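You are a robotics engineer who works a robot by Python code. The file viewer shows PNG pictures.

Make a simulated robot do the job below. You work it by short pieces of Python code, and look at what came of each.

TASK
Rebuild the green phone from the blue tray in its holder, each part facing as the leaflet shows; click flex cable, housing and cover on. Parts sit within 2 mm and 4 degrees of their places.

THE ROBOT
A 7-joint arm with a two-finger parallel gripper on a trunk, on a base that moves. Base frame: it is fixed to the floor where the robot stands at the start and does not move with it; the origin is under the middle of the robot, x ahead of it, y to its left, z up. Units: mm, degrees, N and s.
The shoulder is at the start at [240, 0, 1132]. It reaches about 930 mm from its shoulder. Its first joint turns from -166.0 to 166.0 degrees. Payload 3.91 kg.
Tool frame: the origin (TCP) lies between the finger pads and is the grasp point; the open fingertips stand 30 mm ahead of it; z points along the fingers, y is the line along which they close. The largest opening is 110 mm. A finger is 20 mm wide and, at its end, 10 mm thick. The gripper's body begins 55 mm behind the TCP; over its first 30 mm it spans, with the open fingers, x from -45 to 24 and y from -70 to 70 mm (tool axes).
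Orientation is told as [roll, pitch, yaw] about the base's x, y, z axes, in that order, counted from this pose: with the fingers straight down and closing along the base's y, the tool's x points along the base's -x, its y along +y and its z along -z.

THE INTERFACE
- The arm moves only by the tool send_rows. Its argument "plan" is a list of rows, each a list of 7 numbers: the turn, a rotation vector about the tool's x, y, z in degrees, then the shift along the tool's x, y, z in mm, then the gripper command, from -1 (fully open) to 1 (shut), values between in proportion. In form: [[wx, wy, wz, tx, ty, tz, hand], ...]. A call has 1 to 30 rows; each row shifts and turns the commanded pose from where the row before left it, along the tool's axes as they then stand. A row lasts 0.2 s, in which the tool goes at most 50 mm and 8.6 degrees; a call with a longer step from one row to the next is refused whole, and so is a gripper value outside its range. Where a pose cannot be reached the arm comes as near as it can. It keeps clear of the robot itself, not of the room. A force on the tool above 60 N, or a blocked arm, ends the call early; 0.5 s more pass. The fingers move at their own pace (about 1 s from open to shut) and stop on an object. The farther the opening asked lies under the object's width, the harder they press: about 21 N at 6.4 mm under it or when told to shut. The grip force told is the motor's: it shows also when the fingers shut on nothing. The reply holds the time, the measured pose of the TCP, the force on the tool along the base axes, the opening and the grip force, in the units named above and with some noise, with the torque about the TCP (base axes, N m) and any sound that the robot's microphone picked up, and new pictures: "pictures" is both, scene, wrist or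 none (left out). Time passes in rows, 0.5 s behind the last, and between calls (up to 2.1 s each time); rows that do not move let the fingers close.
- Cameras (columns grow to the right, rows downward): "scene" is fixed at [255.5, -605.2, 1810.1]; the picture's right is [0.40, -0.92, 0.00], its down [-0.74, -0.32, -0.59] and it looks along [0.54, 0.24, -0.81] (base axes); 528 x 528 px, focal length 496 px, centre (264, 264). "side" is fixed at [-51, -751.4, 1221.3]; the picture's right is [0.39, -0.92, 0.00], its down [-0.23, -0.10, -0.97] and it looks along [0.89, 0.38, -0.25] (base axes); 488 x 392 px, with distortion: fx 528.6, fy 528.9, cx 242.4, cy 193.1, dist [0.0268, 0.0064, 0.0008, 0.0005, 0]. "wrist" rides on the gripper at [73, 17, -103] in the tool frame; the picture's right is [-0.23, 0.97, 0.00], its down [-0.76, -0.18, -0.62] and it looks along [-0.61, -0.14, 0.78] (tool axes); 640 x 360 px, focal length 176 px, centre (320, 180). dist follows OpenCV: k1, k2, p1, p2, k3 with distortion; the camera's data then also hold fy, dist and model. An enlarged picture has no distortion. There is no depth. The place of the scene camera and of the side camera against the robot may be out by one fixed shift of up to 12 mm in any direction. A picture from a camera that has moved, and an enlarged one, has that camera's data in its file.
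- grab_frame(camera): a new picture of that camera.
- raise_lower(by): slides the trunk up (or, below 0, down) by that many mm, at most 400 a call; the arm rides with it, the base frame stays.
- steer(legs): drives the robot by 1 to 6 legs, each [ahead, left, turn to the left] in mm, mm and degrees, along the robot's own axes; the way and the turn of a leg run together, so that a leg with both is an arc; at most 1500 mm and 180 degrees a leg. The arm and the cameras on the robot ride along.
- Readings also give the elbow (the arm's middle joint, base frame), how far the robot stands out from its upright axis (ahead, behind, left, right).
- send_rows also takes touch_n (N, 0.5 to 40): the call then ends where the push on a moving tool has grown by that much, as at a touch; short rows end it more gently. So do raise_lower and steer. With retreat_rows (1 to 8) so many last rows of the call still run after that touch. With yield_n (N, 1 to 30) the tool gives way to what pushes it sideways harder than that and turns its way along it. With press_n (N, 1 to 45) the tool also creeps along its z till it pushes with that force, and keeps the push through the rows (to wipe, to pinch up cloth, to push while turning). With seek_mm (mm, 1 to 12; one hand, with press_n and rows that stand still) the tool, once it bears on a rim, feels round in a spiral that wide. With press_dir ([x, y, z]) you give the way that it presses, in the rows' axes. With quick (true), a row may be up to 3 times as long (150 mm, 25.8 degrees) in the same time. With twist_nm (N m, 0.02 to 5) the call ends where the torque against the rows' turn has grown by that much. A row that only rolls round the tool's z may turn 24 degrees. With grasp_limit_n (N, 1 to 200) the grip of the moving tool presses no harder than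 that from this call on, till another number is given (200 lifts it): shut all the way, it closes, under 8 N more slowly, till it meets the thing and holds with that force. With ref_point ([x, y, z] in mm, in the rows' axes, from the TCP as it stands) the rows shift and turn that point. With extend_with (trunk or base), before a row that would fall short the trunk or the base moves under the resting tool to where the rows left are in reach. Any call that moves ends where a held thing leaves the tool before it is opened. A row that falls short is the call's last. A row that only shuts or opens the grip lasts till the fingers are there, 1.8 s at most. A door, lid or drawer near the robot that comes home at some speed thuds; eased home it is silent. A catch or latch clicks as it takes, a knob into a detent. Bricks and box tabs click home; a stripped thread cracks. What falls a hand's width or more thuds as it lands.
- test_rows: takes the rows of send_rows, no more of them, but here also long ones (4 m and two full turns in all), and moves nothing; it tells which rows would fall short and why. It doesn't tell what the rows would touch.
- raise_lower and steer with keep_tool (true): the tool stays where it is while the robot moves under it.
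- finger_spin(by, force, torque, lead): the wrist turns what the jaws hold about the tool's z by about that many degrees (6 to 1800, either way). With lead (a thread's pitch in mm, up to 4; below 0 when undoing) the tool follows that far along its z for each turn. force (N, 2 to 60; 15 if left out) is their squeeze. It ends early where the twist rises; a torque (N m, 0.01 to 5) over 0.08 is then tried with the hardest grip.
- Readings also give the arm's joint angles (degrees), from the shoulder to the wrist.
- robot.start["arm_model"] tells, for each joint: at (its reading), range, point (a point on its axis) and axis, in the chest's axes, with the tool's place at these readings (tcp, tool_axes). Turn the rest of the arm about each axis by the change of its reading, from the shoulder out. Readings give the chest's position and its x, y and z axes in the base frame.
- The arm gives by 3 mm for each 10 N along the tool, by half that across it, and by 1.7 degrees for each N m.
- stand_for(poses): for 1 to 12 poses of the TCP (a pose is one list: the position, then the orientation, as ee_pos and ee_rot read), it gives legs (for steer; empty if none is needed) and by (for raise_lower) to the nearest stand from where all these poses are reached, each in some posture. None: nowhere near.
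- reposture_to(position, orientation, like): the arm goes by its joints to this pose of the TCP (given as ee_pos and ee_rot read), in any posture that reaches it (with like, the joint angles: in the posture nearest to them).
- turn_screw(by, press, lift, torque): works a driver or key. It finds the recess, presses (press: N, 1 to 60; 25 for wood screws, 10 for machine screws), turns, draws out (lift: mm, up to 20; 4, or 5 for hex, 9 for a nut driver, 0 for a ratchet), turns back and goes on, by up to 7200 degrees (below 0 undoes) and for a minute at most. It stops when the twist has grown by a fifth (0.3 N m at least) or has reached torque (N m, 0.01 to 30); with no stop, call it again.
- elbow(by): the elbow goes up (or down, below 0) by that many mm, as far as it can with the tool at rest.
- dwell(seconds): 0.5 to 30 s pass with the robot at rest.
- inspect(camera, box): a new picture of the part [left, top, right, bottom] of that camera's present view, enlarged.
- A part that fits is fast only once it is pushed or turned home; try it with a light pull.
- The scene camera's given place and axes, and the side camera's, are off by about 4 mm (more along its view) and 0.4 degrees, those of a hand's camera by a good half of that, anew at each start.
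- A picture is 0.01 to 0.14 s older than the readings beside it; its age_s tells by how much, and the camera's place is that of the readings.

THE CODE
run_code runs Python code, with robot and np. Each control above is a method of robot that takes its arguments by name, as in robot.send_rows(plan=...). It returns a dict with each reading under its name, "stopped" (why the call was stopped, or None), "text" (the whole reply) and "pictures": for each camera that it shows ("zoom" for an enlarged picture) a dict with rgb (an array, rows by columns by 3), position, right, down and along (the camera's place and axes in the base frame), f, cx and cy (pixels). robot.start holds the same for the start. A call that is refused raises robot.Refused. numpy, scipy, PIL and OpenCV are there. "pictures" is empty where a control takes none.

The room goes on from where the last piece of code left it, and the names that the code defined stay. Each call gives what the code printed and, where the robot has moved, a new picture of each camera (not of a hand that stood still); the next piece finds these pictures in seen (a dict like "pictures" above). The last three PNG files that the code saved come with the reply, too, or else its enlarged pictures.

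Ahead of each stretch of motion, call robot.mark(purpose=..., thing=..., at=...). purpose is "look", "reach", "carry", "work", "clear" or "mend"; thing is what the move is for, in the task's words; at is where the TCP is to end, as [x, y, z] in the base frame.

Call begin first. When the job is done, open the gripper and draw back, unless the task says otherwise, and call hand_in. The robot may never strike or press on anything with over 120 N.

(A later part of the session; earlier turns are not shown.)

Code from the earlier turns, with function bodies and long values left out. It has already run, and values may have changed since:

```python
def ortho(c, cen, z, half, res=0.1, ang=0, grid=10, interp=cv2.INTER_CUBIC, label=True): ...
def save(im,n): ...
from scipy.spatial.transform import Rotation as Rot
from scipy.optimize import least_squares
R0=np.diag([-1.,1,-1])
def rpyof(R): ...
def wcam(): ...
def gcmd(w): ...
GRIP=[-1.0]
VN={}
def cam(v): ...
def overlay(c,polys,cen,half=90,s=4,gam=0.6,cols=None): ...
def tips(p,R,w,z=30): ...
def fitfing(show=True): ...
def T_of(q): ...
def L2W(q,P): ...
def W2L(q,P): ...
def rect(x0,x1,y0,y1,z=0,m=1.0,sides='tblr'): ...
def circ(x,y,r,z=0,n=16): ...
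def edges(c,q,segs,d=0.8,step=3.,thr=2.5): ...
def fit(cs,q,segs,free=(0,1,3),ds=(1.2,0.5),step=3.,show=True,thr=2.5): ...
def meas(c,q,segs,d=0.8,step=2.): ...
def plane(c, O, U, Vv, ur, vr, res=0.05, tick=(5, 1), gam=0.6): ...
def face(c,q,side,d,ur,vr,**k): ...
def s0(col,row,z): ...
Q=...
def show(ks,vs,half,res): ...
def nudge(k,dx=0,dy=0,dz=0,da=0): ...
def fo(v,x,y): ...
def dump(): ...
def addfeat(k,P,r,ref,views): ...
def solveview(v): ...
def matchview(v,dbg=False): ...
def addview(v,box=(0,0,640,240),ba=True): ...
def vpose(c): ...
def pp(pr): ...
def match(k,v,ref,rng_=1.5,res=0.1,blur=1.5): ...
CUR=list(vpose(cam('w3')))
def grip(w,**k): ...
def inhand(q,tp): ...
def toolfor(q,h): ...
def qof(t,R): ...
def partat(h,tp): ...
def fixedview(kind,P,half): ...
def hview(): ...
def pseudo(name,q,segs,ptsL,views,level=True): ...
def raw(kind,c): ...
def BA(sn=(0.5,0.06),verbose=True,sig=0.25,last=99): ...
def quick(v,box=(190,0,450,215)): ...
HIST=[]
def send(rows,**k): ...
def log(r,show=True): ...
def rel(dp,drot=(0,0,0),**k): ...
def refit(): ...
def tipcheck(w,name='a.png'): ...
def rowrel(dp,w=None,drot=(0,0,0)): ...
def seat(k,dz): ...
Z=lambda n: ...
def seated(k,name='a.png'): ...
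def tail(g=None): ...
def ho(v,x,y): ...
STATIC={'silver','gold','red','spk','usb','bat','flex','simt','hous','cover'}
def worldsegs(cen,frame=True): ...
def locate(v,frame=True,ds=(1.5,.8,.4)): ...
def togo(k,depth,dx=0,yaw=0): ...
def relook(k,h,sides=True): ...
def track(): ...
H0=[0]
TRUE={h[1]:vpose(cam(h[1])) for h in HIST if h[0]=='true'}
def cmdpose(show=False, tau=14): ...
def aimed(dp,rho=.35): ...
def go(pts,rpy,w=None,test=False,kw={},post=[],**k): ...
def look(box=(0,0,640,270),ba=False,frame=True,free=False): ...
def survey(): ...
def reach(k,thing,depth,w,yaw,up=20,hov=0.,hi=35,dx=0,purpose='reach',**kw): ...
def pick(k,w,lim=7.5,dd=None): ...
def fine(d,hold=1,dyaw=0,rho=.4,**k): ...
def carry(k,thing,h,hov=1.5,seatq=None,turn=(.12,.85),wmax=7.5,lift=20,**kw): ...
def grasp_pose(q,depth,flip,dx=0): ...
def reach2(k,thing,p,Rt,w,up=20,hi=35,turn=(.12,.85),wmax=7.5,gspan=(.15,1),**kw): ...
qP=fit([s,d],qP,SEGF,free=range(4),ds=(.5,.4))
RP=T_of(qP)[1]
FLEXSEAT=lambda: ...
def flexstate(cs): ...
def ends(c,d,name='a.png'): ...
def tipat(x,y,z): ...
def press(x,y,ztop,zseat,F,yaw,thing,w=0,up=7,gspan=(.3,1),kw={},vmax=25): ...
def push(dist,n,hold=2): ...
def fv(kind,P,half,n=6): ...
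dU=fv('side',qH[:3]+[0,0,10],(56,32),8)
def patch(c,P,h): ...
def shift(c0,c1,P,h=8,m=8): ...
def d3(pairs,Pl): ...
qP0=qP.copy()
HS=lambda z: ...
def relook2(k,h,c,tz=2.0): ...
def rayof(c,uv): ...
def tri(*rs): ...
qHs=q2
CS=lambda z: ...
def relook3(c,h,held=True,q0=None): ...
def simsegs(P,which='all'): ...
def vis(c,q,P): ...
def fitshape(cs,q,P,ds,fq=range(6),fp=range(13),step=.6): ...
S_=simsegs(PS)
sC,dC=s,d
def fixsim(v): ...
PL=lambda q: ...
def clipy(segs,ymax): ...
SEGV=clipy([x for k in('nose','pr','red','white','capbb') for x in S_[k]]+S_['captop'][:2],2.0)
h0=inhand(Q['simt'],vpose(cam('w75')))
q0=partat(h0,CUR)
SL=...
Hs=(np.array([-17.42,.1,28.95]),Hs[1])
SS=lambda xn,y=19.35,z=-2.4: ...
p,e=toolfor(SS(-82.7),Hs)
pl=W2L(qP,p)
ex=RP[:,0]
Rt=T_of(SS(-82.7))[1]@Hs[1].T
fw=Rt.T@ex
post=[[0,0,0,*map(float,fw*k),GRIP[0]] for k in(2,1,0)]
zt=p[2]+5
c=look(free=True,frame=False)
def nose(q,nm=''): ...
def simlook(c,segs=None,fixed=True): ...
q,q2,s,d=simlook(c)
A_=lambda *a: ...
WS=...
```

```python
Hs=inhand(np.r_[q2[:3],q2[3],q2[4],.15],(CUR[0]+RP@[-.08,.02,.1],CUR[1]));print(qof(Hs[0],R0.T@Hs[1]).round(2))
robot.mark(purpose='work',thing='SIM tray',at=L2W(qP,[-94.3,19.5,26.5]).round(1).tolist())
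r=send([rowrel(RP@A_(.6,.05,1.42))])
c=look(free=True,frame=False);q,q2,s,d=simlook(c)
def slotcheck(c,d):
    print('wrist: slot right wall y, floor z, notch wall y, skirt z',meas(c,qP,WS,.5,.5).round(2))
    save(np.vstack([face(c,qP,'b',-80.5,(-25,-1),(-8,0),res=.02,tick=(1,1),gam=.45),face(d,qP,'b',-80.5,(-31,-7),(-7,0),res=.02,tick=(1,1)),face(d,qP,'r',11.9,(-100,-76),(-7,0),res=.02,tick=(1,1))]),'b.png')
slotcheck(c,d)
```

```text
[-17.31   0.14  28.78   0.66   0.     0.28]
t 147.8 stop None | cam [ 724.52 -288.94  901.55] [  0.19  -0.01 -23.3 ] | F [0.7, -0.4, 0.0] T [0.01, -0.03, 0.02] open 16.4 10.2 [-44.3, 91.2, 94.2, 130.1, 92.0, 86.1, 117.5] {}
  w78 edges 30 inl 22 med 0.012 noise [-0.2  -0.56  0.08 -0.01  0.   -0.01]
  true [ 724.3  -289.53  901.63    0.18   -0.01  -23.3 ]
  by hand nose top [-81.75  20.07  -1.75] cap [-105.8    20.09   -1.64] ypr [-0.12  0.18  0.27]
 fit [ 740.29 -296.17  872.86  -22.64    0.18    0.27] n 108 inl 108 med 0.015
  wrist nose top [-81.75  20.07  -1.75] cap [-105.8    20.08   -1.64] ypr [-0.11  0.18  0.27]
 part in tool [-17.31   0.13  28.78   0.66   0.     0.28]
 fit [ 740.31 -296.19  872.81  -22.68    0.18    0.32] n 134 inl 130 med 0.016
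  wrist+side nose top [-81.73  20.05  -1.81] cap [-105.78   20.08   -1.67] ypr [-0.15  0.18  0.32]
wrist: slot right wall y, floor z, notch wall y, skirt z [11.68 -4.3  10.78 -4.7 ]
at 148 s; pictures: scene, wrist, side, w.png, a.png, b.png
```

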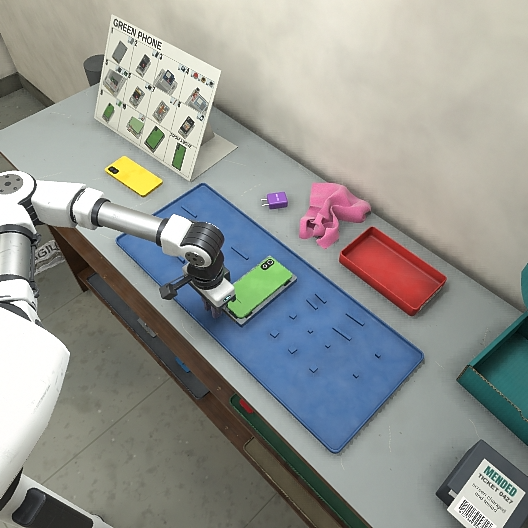

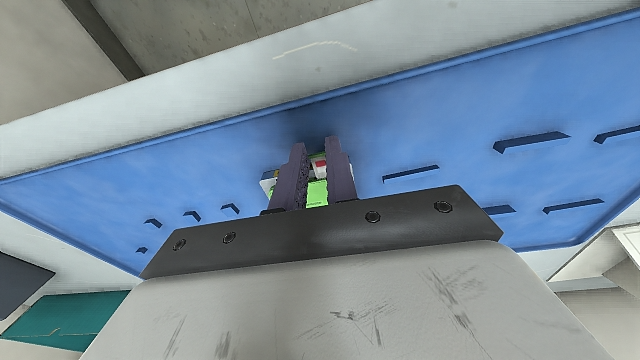

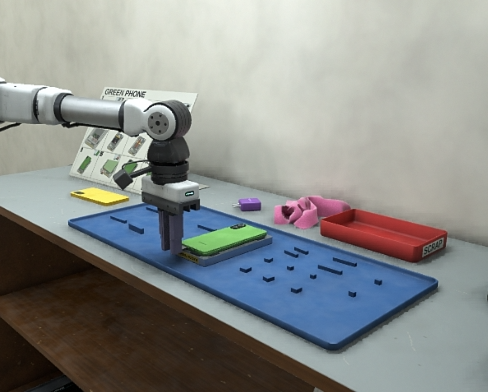

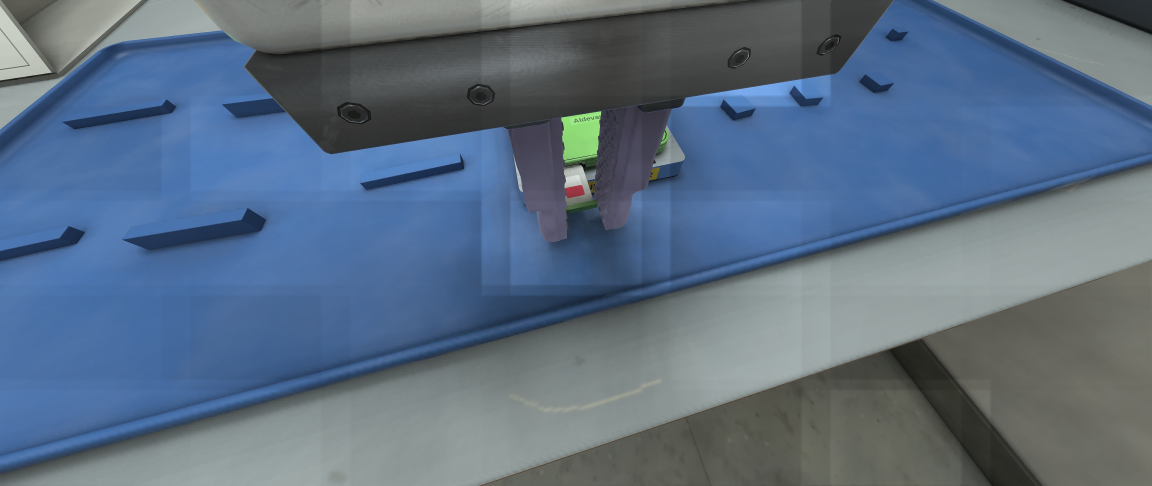

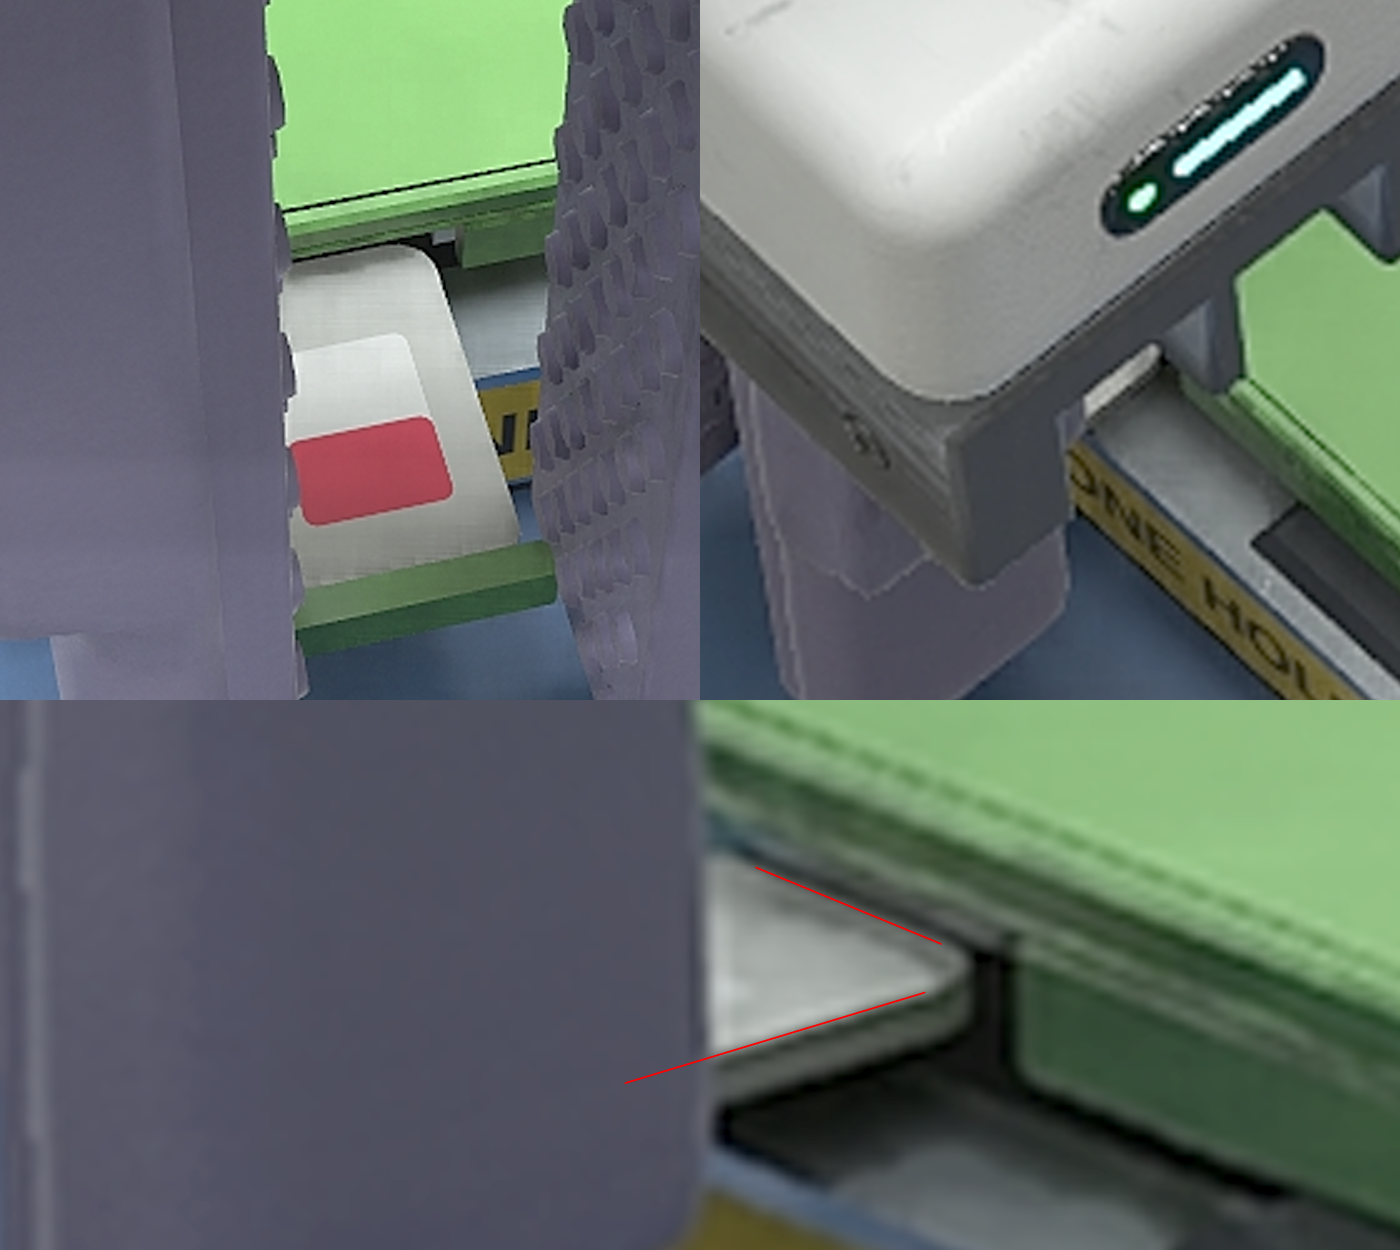

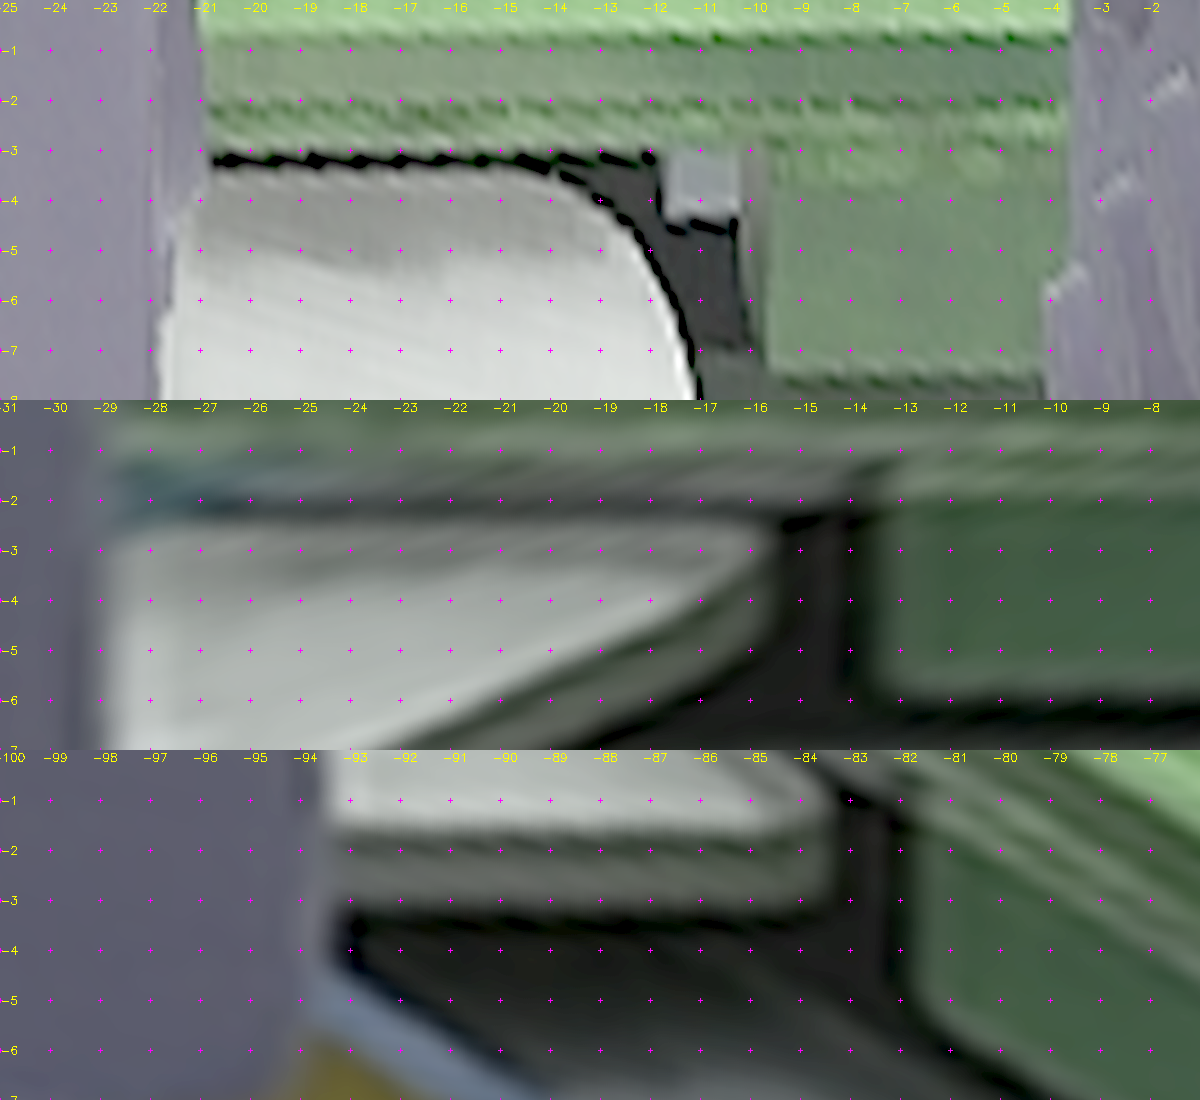

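```python
p,R=np.zeros(3),np.eye(3);DD=[];F=0
for h in HIST[H0[0]:]:
    if h[0]=='true':
        if F<2:DD.append((h[1],p.copy(),R.copy(),*vpose(cam(h[1]))))
    else:
        for row in h[1]:p=p+R@row[3:6];R=R@Rot.from_rotvec(np.radians(row[:3])).as_matrix()
        F=np.linalg.norm(h[2].get('mean force',h[2]['ft_force']))
Ra=DD[-1][4]@DD[-1][2].T;ta=DD[-1][3]-Ra@DD[-1][1]
Pc=np.array([Ra@x[1]+ta for x in DD]);Pt=np.array([x[3] for x in DD]);cen=Pt[-1]
f=lambda x:(Pt-(Rot.from_rotvec(np.radians(x[3:])).apply(Pc-cen)+cen+x[:3])).ravel()
x=least_squares(f,np.zeros(6)).x;print(len(DD),x.round(3),f(x).reshape(-1,3).std(0).round(2));Rr=Rot.from_rotvec(np.radians(x[3:])).as_matrix()
Pc=(Pc-cen)@Rr.T+cen+x[:3];Rc=[Rr@Ra@d_[2] for d_ in DD]
dl=np.diff(Pt,axis=0);m=(np.linalg.norm(dl,axis=1)<6)&(np.linalg.norm(dl[:,:2],axis=1)>.5)
print([(a,round(float(np.cos(2*np.pi*(dl[m]@Rot.from_euler('z',a,degrees=True).as_matrix())[:,:2]).mean()),2)) for a in range(0,90,4)])
G=Rot.from_euler('z',23.3,degrees=True).as_matrix()
for i,d_ in enumerate(DD):
    e1=np.array(rpyof(d_[4]));e0=np.array(rpyof(Rc[i]));zt_=-d_[4][:,2]@G;zc_=-Rc[i][:,2]@G
    print(d_[0],'cmd',(Pc[i]@G).round(2),'res',((Pt[i]-Pc[i])@G).round(2),'yaw',round(e0[2],2),round(e1[2]-e0[2],2),'lean c',np.degrees(zc_[:2]).round(2),'t',np.degrees(zt_[:2]).round(2))
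```

```text
62 [-0.63  -0.076  0.622 -0.261 -0.203  0.075] [0.52 0.5  0.48]
[(0, -0.13), (4, -0.05), (8, 0.07), (12, 0.22), (16, 0.37), (20, 0.47), (24, 0.49), (28, 0.43), (32, 0.31), (36, 0.15), (40, 0.01), (44, -0.1), (48, -0.18), (52, -0.24), (56, -0.27), (60, -0.28), (64, -0.25), (68, -0.2), (72, -0.15), (76, -0.13), (80, -0.14), (84, -0.16), (88, -0.15)]
w6 cmd [ 613.12 -646.07  899.42] res [-0.03  0.54  0.54] yaw -22.97 0.26 lean c [-0.24 -0.08] t [-0.51  0.05]
w8 cmd [ 612.23 -644.86  898.52] res [0.76 0.01 0.84] yaw -22.97 0.29 lean c [-0.24 -0.08] t [-0.45 -0.04]
w9 cmd [ 583.84 -781.37  894.09] res [ 0.53 -0.78 -0.43] yaw -28.88 0.01 lean c [ 0.22 -0.05] t [ 0.36 -0.2 ]
w10 cmd [ 584.8  -780.62  892.44] res [ 0.55 -0.46  0.26] yaw -28.88 0.01 lean c [ 0.22 -0.05] t [ 0.34 -0.19]
w11 cmd [ 584.72 -780.81  891.84] res [ 0.69 -0.39 -0.32] yaw -28.88 0.0 lean c [ 0.22 -0.05] t [ 0.37 -0.21]
w12 cmd [ 642.64 -688.75  908.08] res [-0.34  0.5  -0.23] yaw -22.42 0.06 lean c [ 0.24 -0.01] t [ 0.18 -0.24]
w13 cmd [ 643.48 -689.75  906.59] res [-0.1   0.43  0.38] yaw -22.42 0.04 lean c [ 0.24 -0.01] t [ 0.16 -0.26]
w14 cmd [ 643.4  -689.76  904.29] res [-0.15  0.56  0.55] yaw -22.42 0.06 lean c [ 0.24 -0.01] t [ 0.12 -0.22]
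w16 cmd [ 472.88 -798.73  895.11] res [ 0.8  -0.35 -0.12] yaw -22.59 0.26 lean c [0.21 0.17] t [0.45 0.14]
w17 cmd [ 472.68 -797.57  892.8 ] res [ 0.02  0.41 -0.  ] yaw -22.59 0.24 lean c [0.21 0.17] t [0.47 0.12]
w18 cmd [ 656.43 -655.11  909.88] res [0.   1.03 0.21] yaw -23.12 0.27 lean c [0.21 0.16] t [0.37 0.22]
w19 cmd [ 655.95 -654.88  907.18] res [0.46 0.91 0.41] yaw -23.12 0.29 lean c [0.21 0.16] t [0.37 0.22]
w20 cmd [ 655.56 -654.77  906.88] res [ 0.8  -0.21 -0.47] yaw -23.12 0.28 lean c [0.21 0.16] t [0.36 0.23]
w21 cmd [ 655.5  -653.99  905.26] res [0.9  0.08 0.17] yaw -23.12 0.28 lean c [0.21 0.16] t [0.37 0.24]
w22 cmd [ 655.5  -653.99  905.26] res [0.86 0.06 0.1 ] yaw -23.12 -0.22 lean c [0.21 0.16] t [0.36 0.24]
w23 cmd [ 820.52 -587.74  885.44] res [ 0.3  -0.63 -0.69] yaw -25.28 -0.04 lean c [-0.12  0.06] t [-0.25 -0.1 ]
w24 cmd [ 726.63 -553.99  885.21] res [ 0.39  1.11 -0.36] yaw -23.22 -0.06 lean c [-0.1   0.05] t [0.02 0.16]
w25 cmd [ 726.63 -553.99  885.21] res [ 0.47  1.   -0.54] yaw -23.22 -0.07 lean c [-0.1   0.05] t [0.03 0.16]
w26 cmd [ 665.63 -664.73  907.28] res [ 0.19 -0.68  0.4 ] yaw -22.4 0.21 lean c [-0.08  0.2 ] t [0.04 0.11]
w27 cmd [ 665.72 -664.3   904.82] res [ 0.08 -0.16  0.61] yaw -22.4 0.19 lean c [-0.08  0.2 ] t [0.01 0.14]
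w28 cmd [ 665.72 -664.3   904.82] res [ 0.08 -0.14  0.34] yaw -22.4 0.2 lean c [-0.08  0.2 ] t [0.01 0.14]
w29 cmd [ 546.14 -726.9   892.2 ] res [-0.04  0.65  0.22] yaw -14.82 -0.01 lean c [-0.1   0.04] t [0.18 0.07]
w30 cmd [ 546.14 -726.9   892.2 ] res [-0.01  0.71  0.36] yaw -14.82 -0.01 lean c [-0.1   0.04] t [0.17 0.08]
w31 cmd [ 677.28 -676.54  908.01] res [-0.24 -0.27 -0.01] yaw -22.53 -0.04 lean c [0.07 0.09] t [ 0.08 -0.27]
w32 cmd [ 677.5  -676.46  905.12] res [-0.43 -0.32  0.06] yaw -22.53 -0.01 lean c [0.07 0.09] t [ 0.05 -0.28]
w33 cmd [ 677.5  -676.46  905.12] res [-0.49 -0.22  0.22] yaw -22.53 0.0 lean c [0.07 0.09] t [-0.    0.03]
w34 cmd [ 391.03 -899.38  895.56] res [-1.15 -0.23  0.09] yaw -76.96 0.09 lean c [-0.1   0.09] t [-0.4  -0.03]
w35 cmd [ 391.69 -899.5   885.64] res [-0.53  0.05  0.5 ] yaw -76.96 0.06 lean c [-0.1   0.09] t [-0.34 -0.04]
w36 cmd [ 391.69 -899.5   885.64] res [-0.1   0.83  0.55] yaw -76.96 0.06 lean c [-0.1   0.09] t [-0.34 -0.04]
w37 cmd [ 545.91 -610.21  908.25] res [-0.28 -0.16 -0.05] yaw -22.54 -0.18 lean c [-0.23 -0.22] t [-0.31 -0.49]
w38 cmd [ 545.88 -610.33  905.16] res [-0.25 -0.13  0.99] yaw -22.54 -0.18 lean c [-0.23 -0.22] t [-0.31 -0.49]
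w39 cmd [ 545.88 -610.33  905.16] res [-0.22 -0.13  0.99] yaw -22.54 -0.18 lean c [-0.23 -0.22] t [-0.31 -0.48]
w40 cmd [ 343.96 -825.06  884.86] res [0.2  0.94 0.13] yaw -3.84 0.11 lean c [-0.05  0.11] t [ 0.17 -0.06]
w41 cmd [ 343.96 -825.06  884.86] res [ 0.34  0.98 -0.1 ] yaw -3.84 0.12 lean c [-0.05  0.11] t [ 0.17 -0.06]
w42 cmd [ 566.29 -599.46  907.14] res [-0.22 -0.12 -0.12] yaw 157.75 -0.06 lean c [-0.2   0.22] t [-0.15  0.21]
w43 cmd [ 566.5  -599.39  905.09] res [-0.41 -0.18 -0.22] yaw 157.75 -0.08 lean c [-0.2   0.22] t [-0.18  0.23]
w44 cmd [ 566.5  -599.39  905.09] res [-0.45 -0.19 -0.24] yaw 157.75 -0.07 lean c [-0.2   0.22] t [-0.18  0.23]
w45 cmd [ 520.74 -846.96  892.82] res [-0.39  0.11 -0.55] yaw 161.4 0.03 lean c [-0.05  0.09] t [-0.2  0.1]
w46 cmd [ 520.74 -846.96  892.82] res [-0.09  0.21 -0.79] yaw 161.4 0.04 lean c [-0.05  0.09] t [-0.18  0.11]
w47 cmd [ 604.12 -635.98  907.84] res [-1.08 -0.11 -1.31] yaw 157.52 0.12 lean c [-0.22  0.21] t [0.11 0.11]
w48 cmd [ 604.79 -635.94  905.84] res [-0.84 -0.33  0.53] yaw 157.52 0.12 lean c [-0.22  0.21] t [0.12 0.04]
w51 cmd [ 526.73 -783.14  887.87] res [-0.37 -0.63 -0.02] yaw 156.21 0.1 lean c [ 3.02 -3.24] t [ 3.2  -3.23]
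w52 cmd [ 526.73 -783.14  887.87] res [-0.27 -0.22 -0.29] yaw 156.21 0.06 lean c [ 3.02 -3.24] t [ 3.16 -3.29]
w53 cmd [ 602.63 -639.38  906.87] res [-0.67 -0.36 -0.02] yaw 157.55 -0.17 lean c [0.09 0.24] t [0.21 0.13]
w54 cmd [ 602.92 -639.23  905.  ] res [-0.89 -0.58 -0.14] yaw 157.55 -0.16 lean c [0.09 0.24] t [0.19 0.13]
w55 cmd [ 602.92 -639.23  905.  ] res [-0.96  0.46 -0.13] yaw 157.55 -0.2 lean c [0.09 0.24] t [0.15 0.18]
w58 cmd [ 602.46 -639.08  908.54] res [-0.83 -0.44  0.12] yaw 157.41 -0.07 lean c [-0.09  0.09] t [0.18 0.16]
w60 cmd [ 602.45 -639.07  912.74] res [-0.86  0.07 -0.4 ] yaw 157.41 -0.03 lean c [-0.09  0.09] t [0.14 0.2 ]
w63 cmd [ 429.43 -726.03  888.67] res [ 0.18 -0.14  0.71] yaw 69.01 -0.02 lean c [-1.78 -1.68] t [-1.47 -1.62]
w64 cmd [ 429.09 -725.94  888.07] res [-0.32 -0.53  0.34] yaw 69.01 -0.03 lean c [-1.78 -1.68] t [-1.4  -1.73]
w65 cmd [ 613.24 -645.37  908.17] res [ 0.29  0.05 -0.68] yaw -22.63 0.07 lean c [-0.12 -0.22] t [-0.11 -0.25]
w66 cmd [ 612.89 -645.38  903.12] res [ 0.29  0.14 -0.57] yaw -22.7 0.1 lean c [-0.12 -0.22] t [-0.1  -0.19]
w68 cmd [ 823.56 -436.36  890.43] res [ 0.46 -0.43  0.69] yaw -19.63 -0.05 lean c [-0.12  0.06] t [-0.02 -0.01]
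w69 cmd [ 823.56 -436.36  889.72] res [ 0.17 -0.46  0.14] yaw -19.63 -0.01 lean c [-0.12  0.06] t [-0.03  0.16]
w70 cmd [ 614.98 -647.11  910.14] res [-0.31 -0.18  0.05] yaw -22.55 0.31 lean c [-0.06  0.17] t [ 0.41 -0.07]
w71 cmd [ 615.26 -647.13  907.72] res [-0.27 -0.14  0.02] yaw -22.77 0.02 lean c [-0.25  0.3 ] t [-0.15 -0.05]
w72 cmd [ 615.   -647.14  907.72] res [ 0.01 -0.13  0.02] yaw -22.65 -0.09 lean c [-0.25  0.3 ] t [-0.15 -0.05]
w74 cmd [ 466.03 -911.77  884.91] res [ 1.07 -0.3  -0.22] yaw -36.49 0.35 lean c [-0.12  0.09] t [-0.04  0.11]
w75 cmd [ 464.89 -911.68  884.32] res [ 1.25 -0.41 -0.36] yaw -36.69 -0.06 lean c [-0.12  0.09] t [-0.08  0.14]
w76 cmd [ 464.89 -911.68  884.32] res [ 0.66  0.09 -0.09] yaw -36.69 -0.07 lean c [-0.12  0.09] t [-0.16  0.11]
w77 cmd [ 549.65 -551.85  900.83] res [ 0.17 -0.58 -1.45] yaw -23.23 -0.16 lean c [-0.22  0.2 ] t [-0.3  -0.11]
w78 cmd [ 550.1  -552.23  902.26] res [ 0.61 -0.18 -0.62] yaw -23.23 -0.08 lean c [-0.22  0.2 ] t [-0.14 -0.12]
at 148 s; pictures: none, as the robot has not moved
```

```python
r=send([rowrel(G@A_(.25,-.8,-.71),None,G@A_(-.5,-.5,0))])
print((RP.T@G@A_(.25,-.8,-.71)).round(2),(RP.T@G@A_(-.5,-.5,0)).round(2))
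c=look(free=True,frame=False);q,q2,s,d=simlook(c,SEGV[1:]);slotcheck(c,d)
```

```text
t 148.3 stop None | cam [ 724.7  -289.81  901.42] [ -0.12  -0.45 -23.32] | F [0.3, 0.5, -0.1] T [-0.03, 0.0, 0.0] open 16.4 10.1 [-44.5, 91.0, 94.3, 130.2, 92.4, 85.7, 117.5] {}
[ 0.75 -0.38 -0.71] [ 0.01 -0.71  0.  ]
  w79 edges 30 inl 24 med 0.024 noise [-0.1  -0.2  -0.7   0.01  0.01 -0.  ]
  true [ 724.59 -290.    900.7    -0.12   -0.44  -23.32]
  by hand nose top [-81.09  19.57  -2.47] cap [-105.14   19.6    -2.53] ypr [-0.14 -0.13 -0.16]
 fit [ 740.71 -296.88  872.06  -22.66   -0.13   -0.16] n 101 inl 101 med 0.016
  wrist nose top [-81.09  19.57  -2.47] cap [-105.14   19.6    -2.53] ypr [-0.14 -0.13 -0.16]
 part in tool [-17.31   0.13  28.78   0.67   0.     0.28]
 fit [ 740.72 -296.88  872.08  -22.68   -0.13   -0.26] n 125 inl 125 med 0.021
  wrist+side nose top [-81.09  19.57  -2.42] cap [-105.14   19.6    -2.53] ypr [-0.16 -0.13 -0.26]
wrist: slot right wall y, floor z, notch wall y, skirt z [11.66 -4.26 10.65 -4.68]
at 148 s; pictures: scene, wrist, side, w.png, a.png, b.png
```

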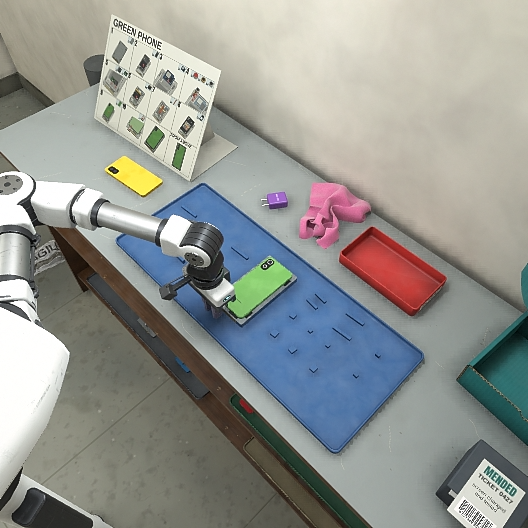

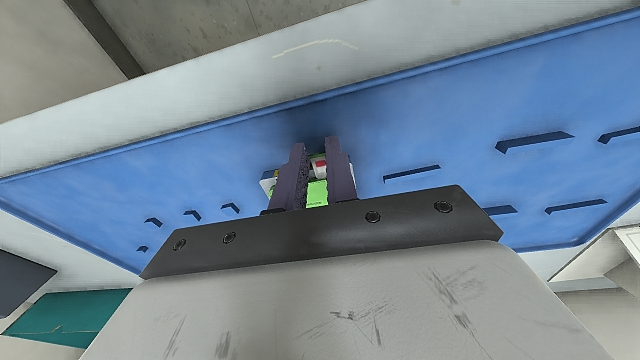

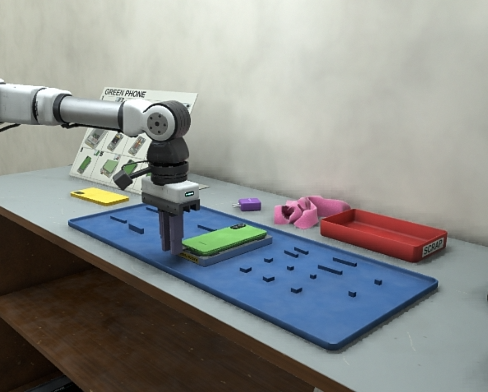

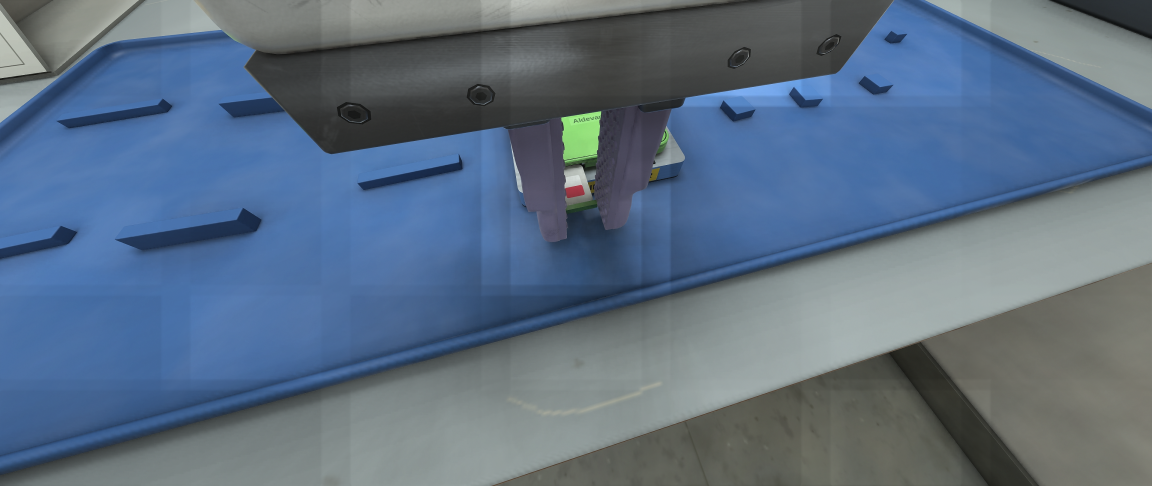

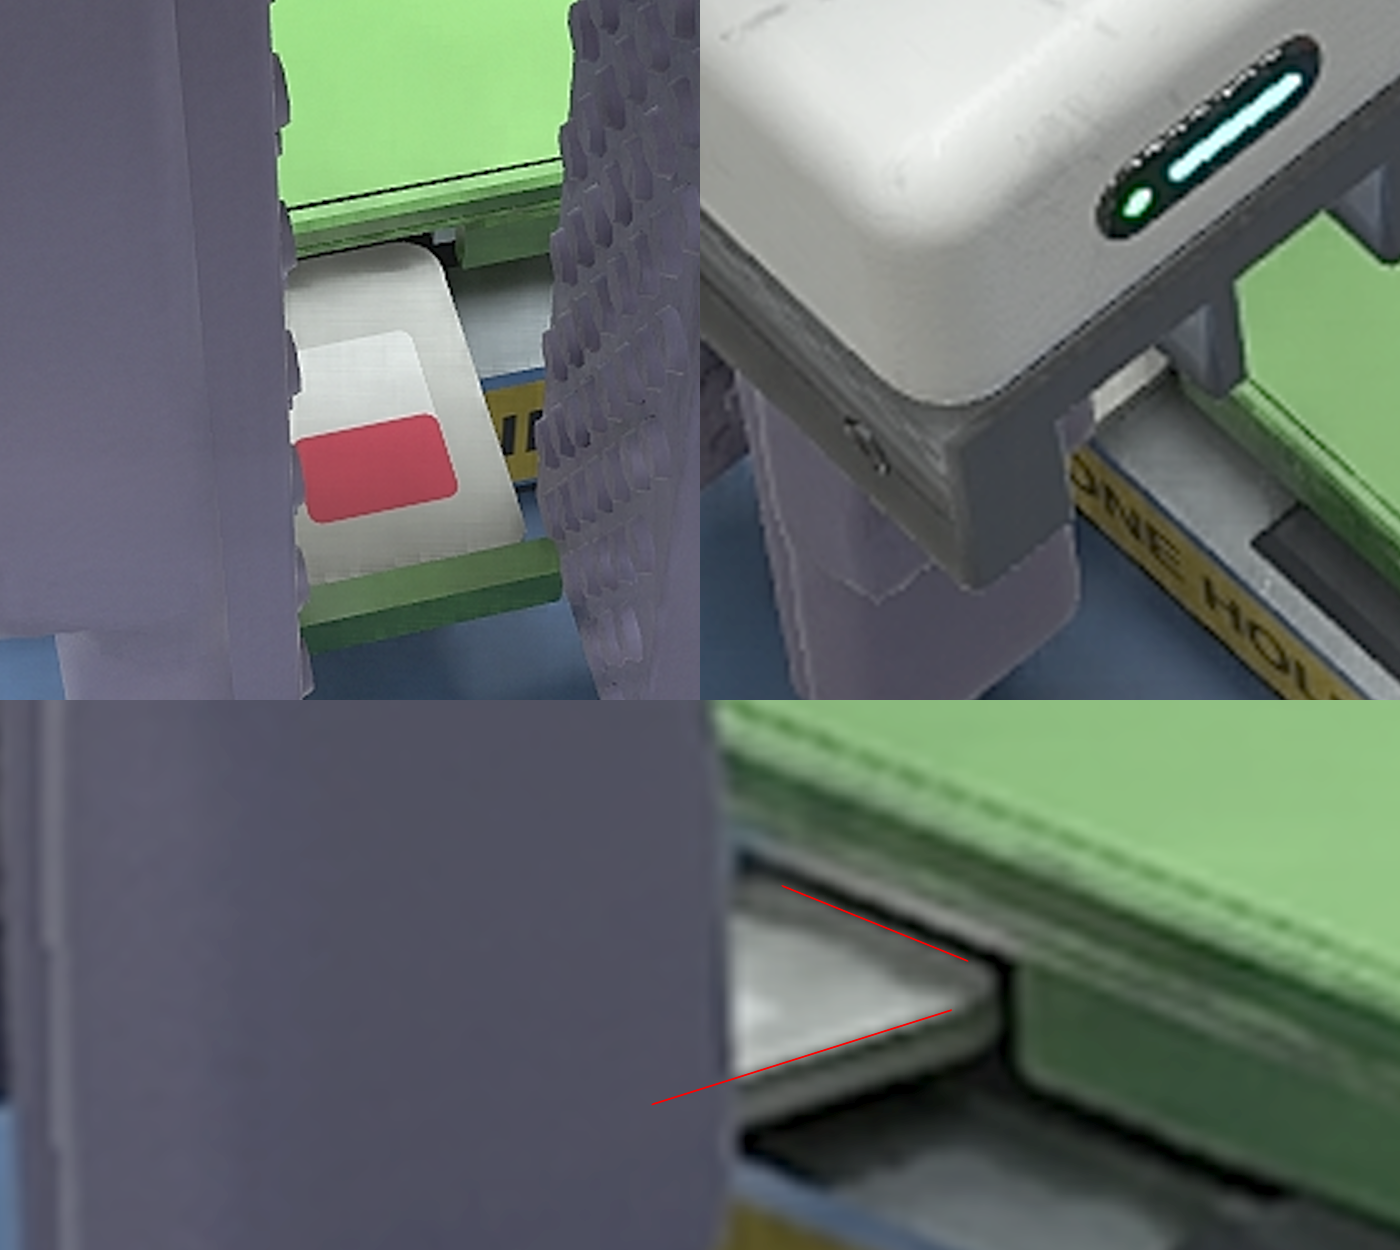

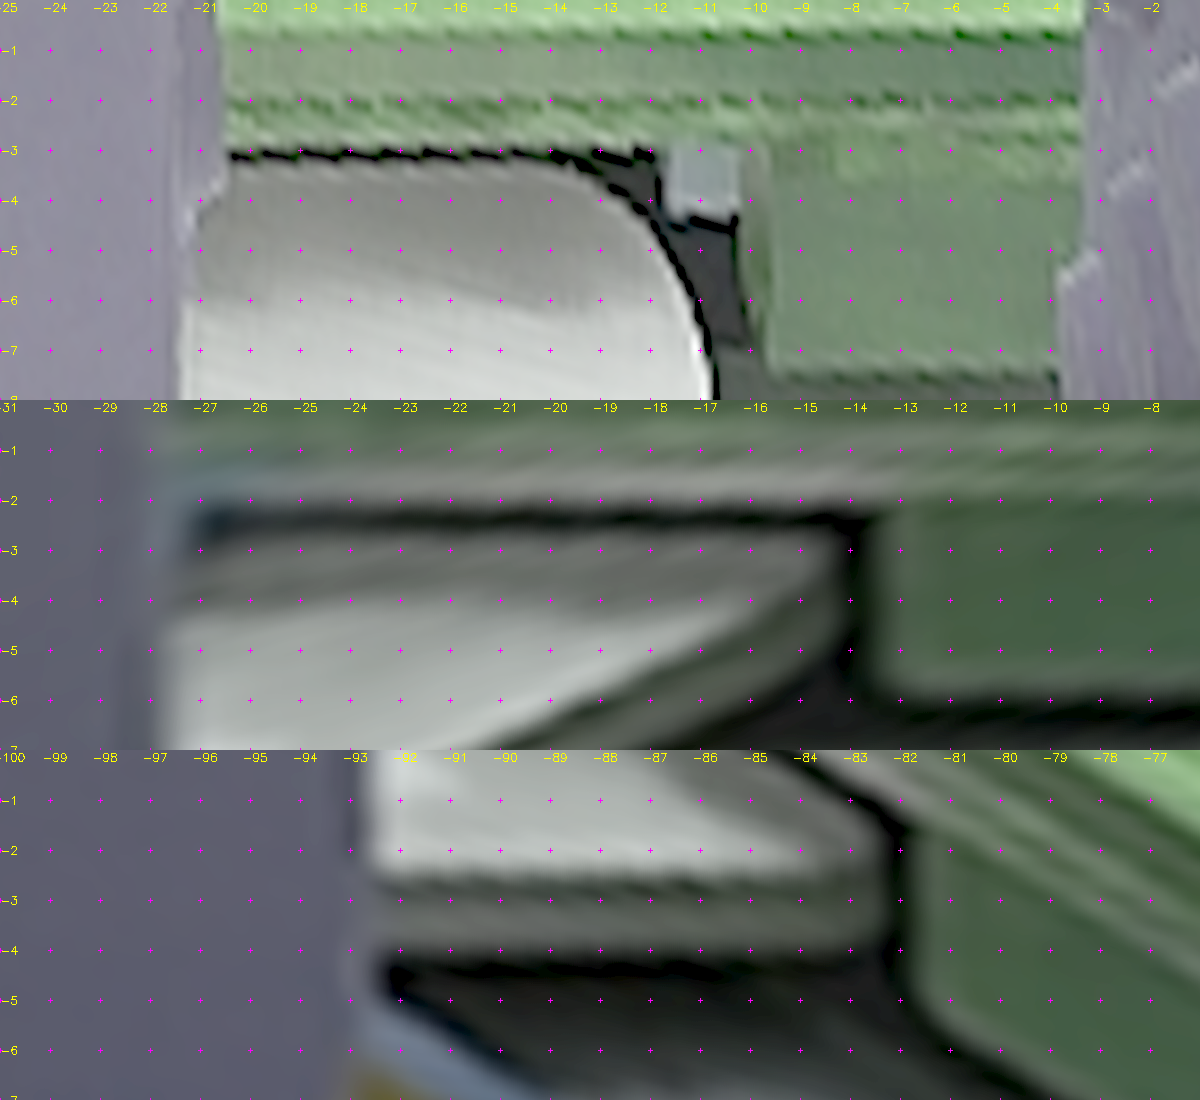

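```python
Rc_=cmdpose()[1]
def rowc(dp,w=None):return [0,0,0,*map(float,Rc_.T@np.array(dp,float)),GRIP[0] if w is None else gcmd(w)]
ex=T_of(qHs)[1][:,0]
r=send([rowc(ex*2.83)]);F=np.array(r['ft_force'])
if np.linalg.norm(F)<2.5:r=send([rowc(ex*2.83)]*4+[rowc(ex*1.41)])
c=look(frame=False)
SEGI=clipy(S_['capbb']+S_['captop'][:2]+[S_['red'][1],S_['red'][3]],2.0)+[(A_(-10,-7.58,0),A_(-6,-7.58,0),A_(0,1,0))]
q,q2,s,d=simlook(c,SEGI,False);slotcheck(c,d)
```

```text
t 149.0 stop None | cam [ 726.74 -291.04  901.89] [  0.25  -0.75 -23.35] | F [1.1, 0.5, -1.2] T [0.0, 0.04, 0.02] open 16.4 10.5 [-44.1, 91.2, 94.2, 129.9, 92.6, 85.8, 117.4] {}
t 150.4 stop None | cam [ 738.42 -295.81  900.6 ] [  0.29  -0.92 -23.38] | F [-0.2, 0.0, 1.0] T [-0.01, 0.01, 0.0] open 16.4 10.3 [-42.9, 91.1, 94.3, 127.6, 92.5, 85.7, 118.6] {}
  w80 edges 47 inl 40 med 0.016 noise [ 0.37 -0.25 -0.2  -0.    0.    0.01]
  true [ 738.8  -296.06  900.4     0.29   -0.92  -23.38]
  by hand nose top [-65.41  19.63  -2.53] cap [-89.46  19.67  -2.79] ypr [-0.19  0.28 -0.64]
 fit [ 755.22 -302.83  871.9   -22.67    0.28   -0.64] n 62 inl 62 med 0.021
  wrist nose top [-65.41  19.65  -2.53] cap [-89.46  19.68  -2.79] ypr [-0.15  0.28 -0.64]
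 part in tool [-17.3    0.15  28.78   0.7    0.     0.28]
wrist: slot right wall y, floor z, notch wall y, skirt z [11.63 -4.24 10.78 -4.54]
at 150 s; pictures: scene, wrist, side, w.png, a.png, b.png
```

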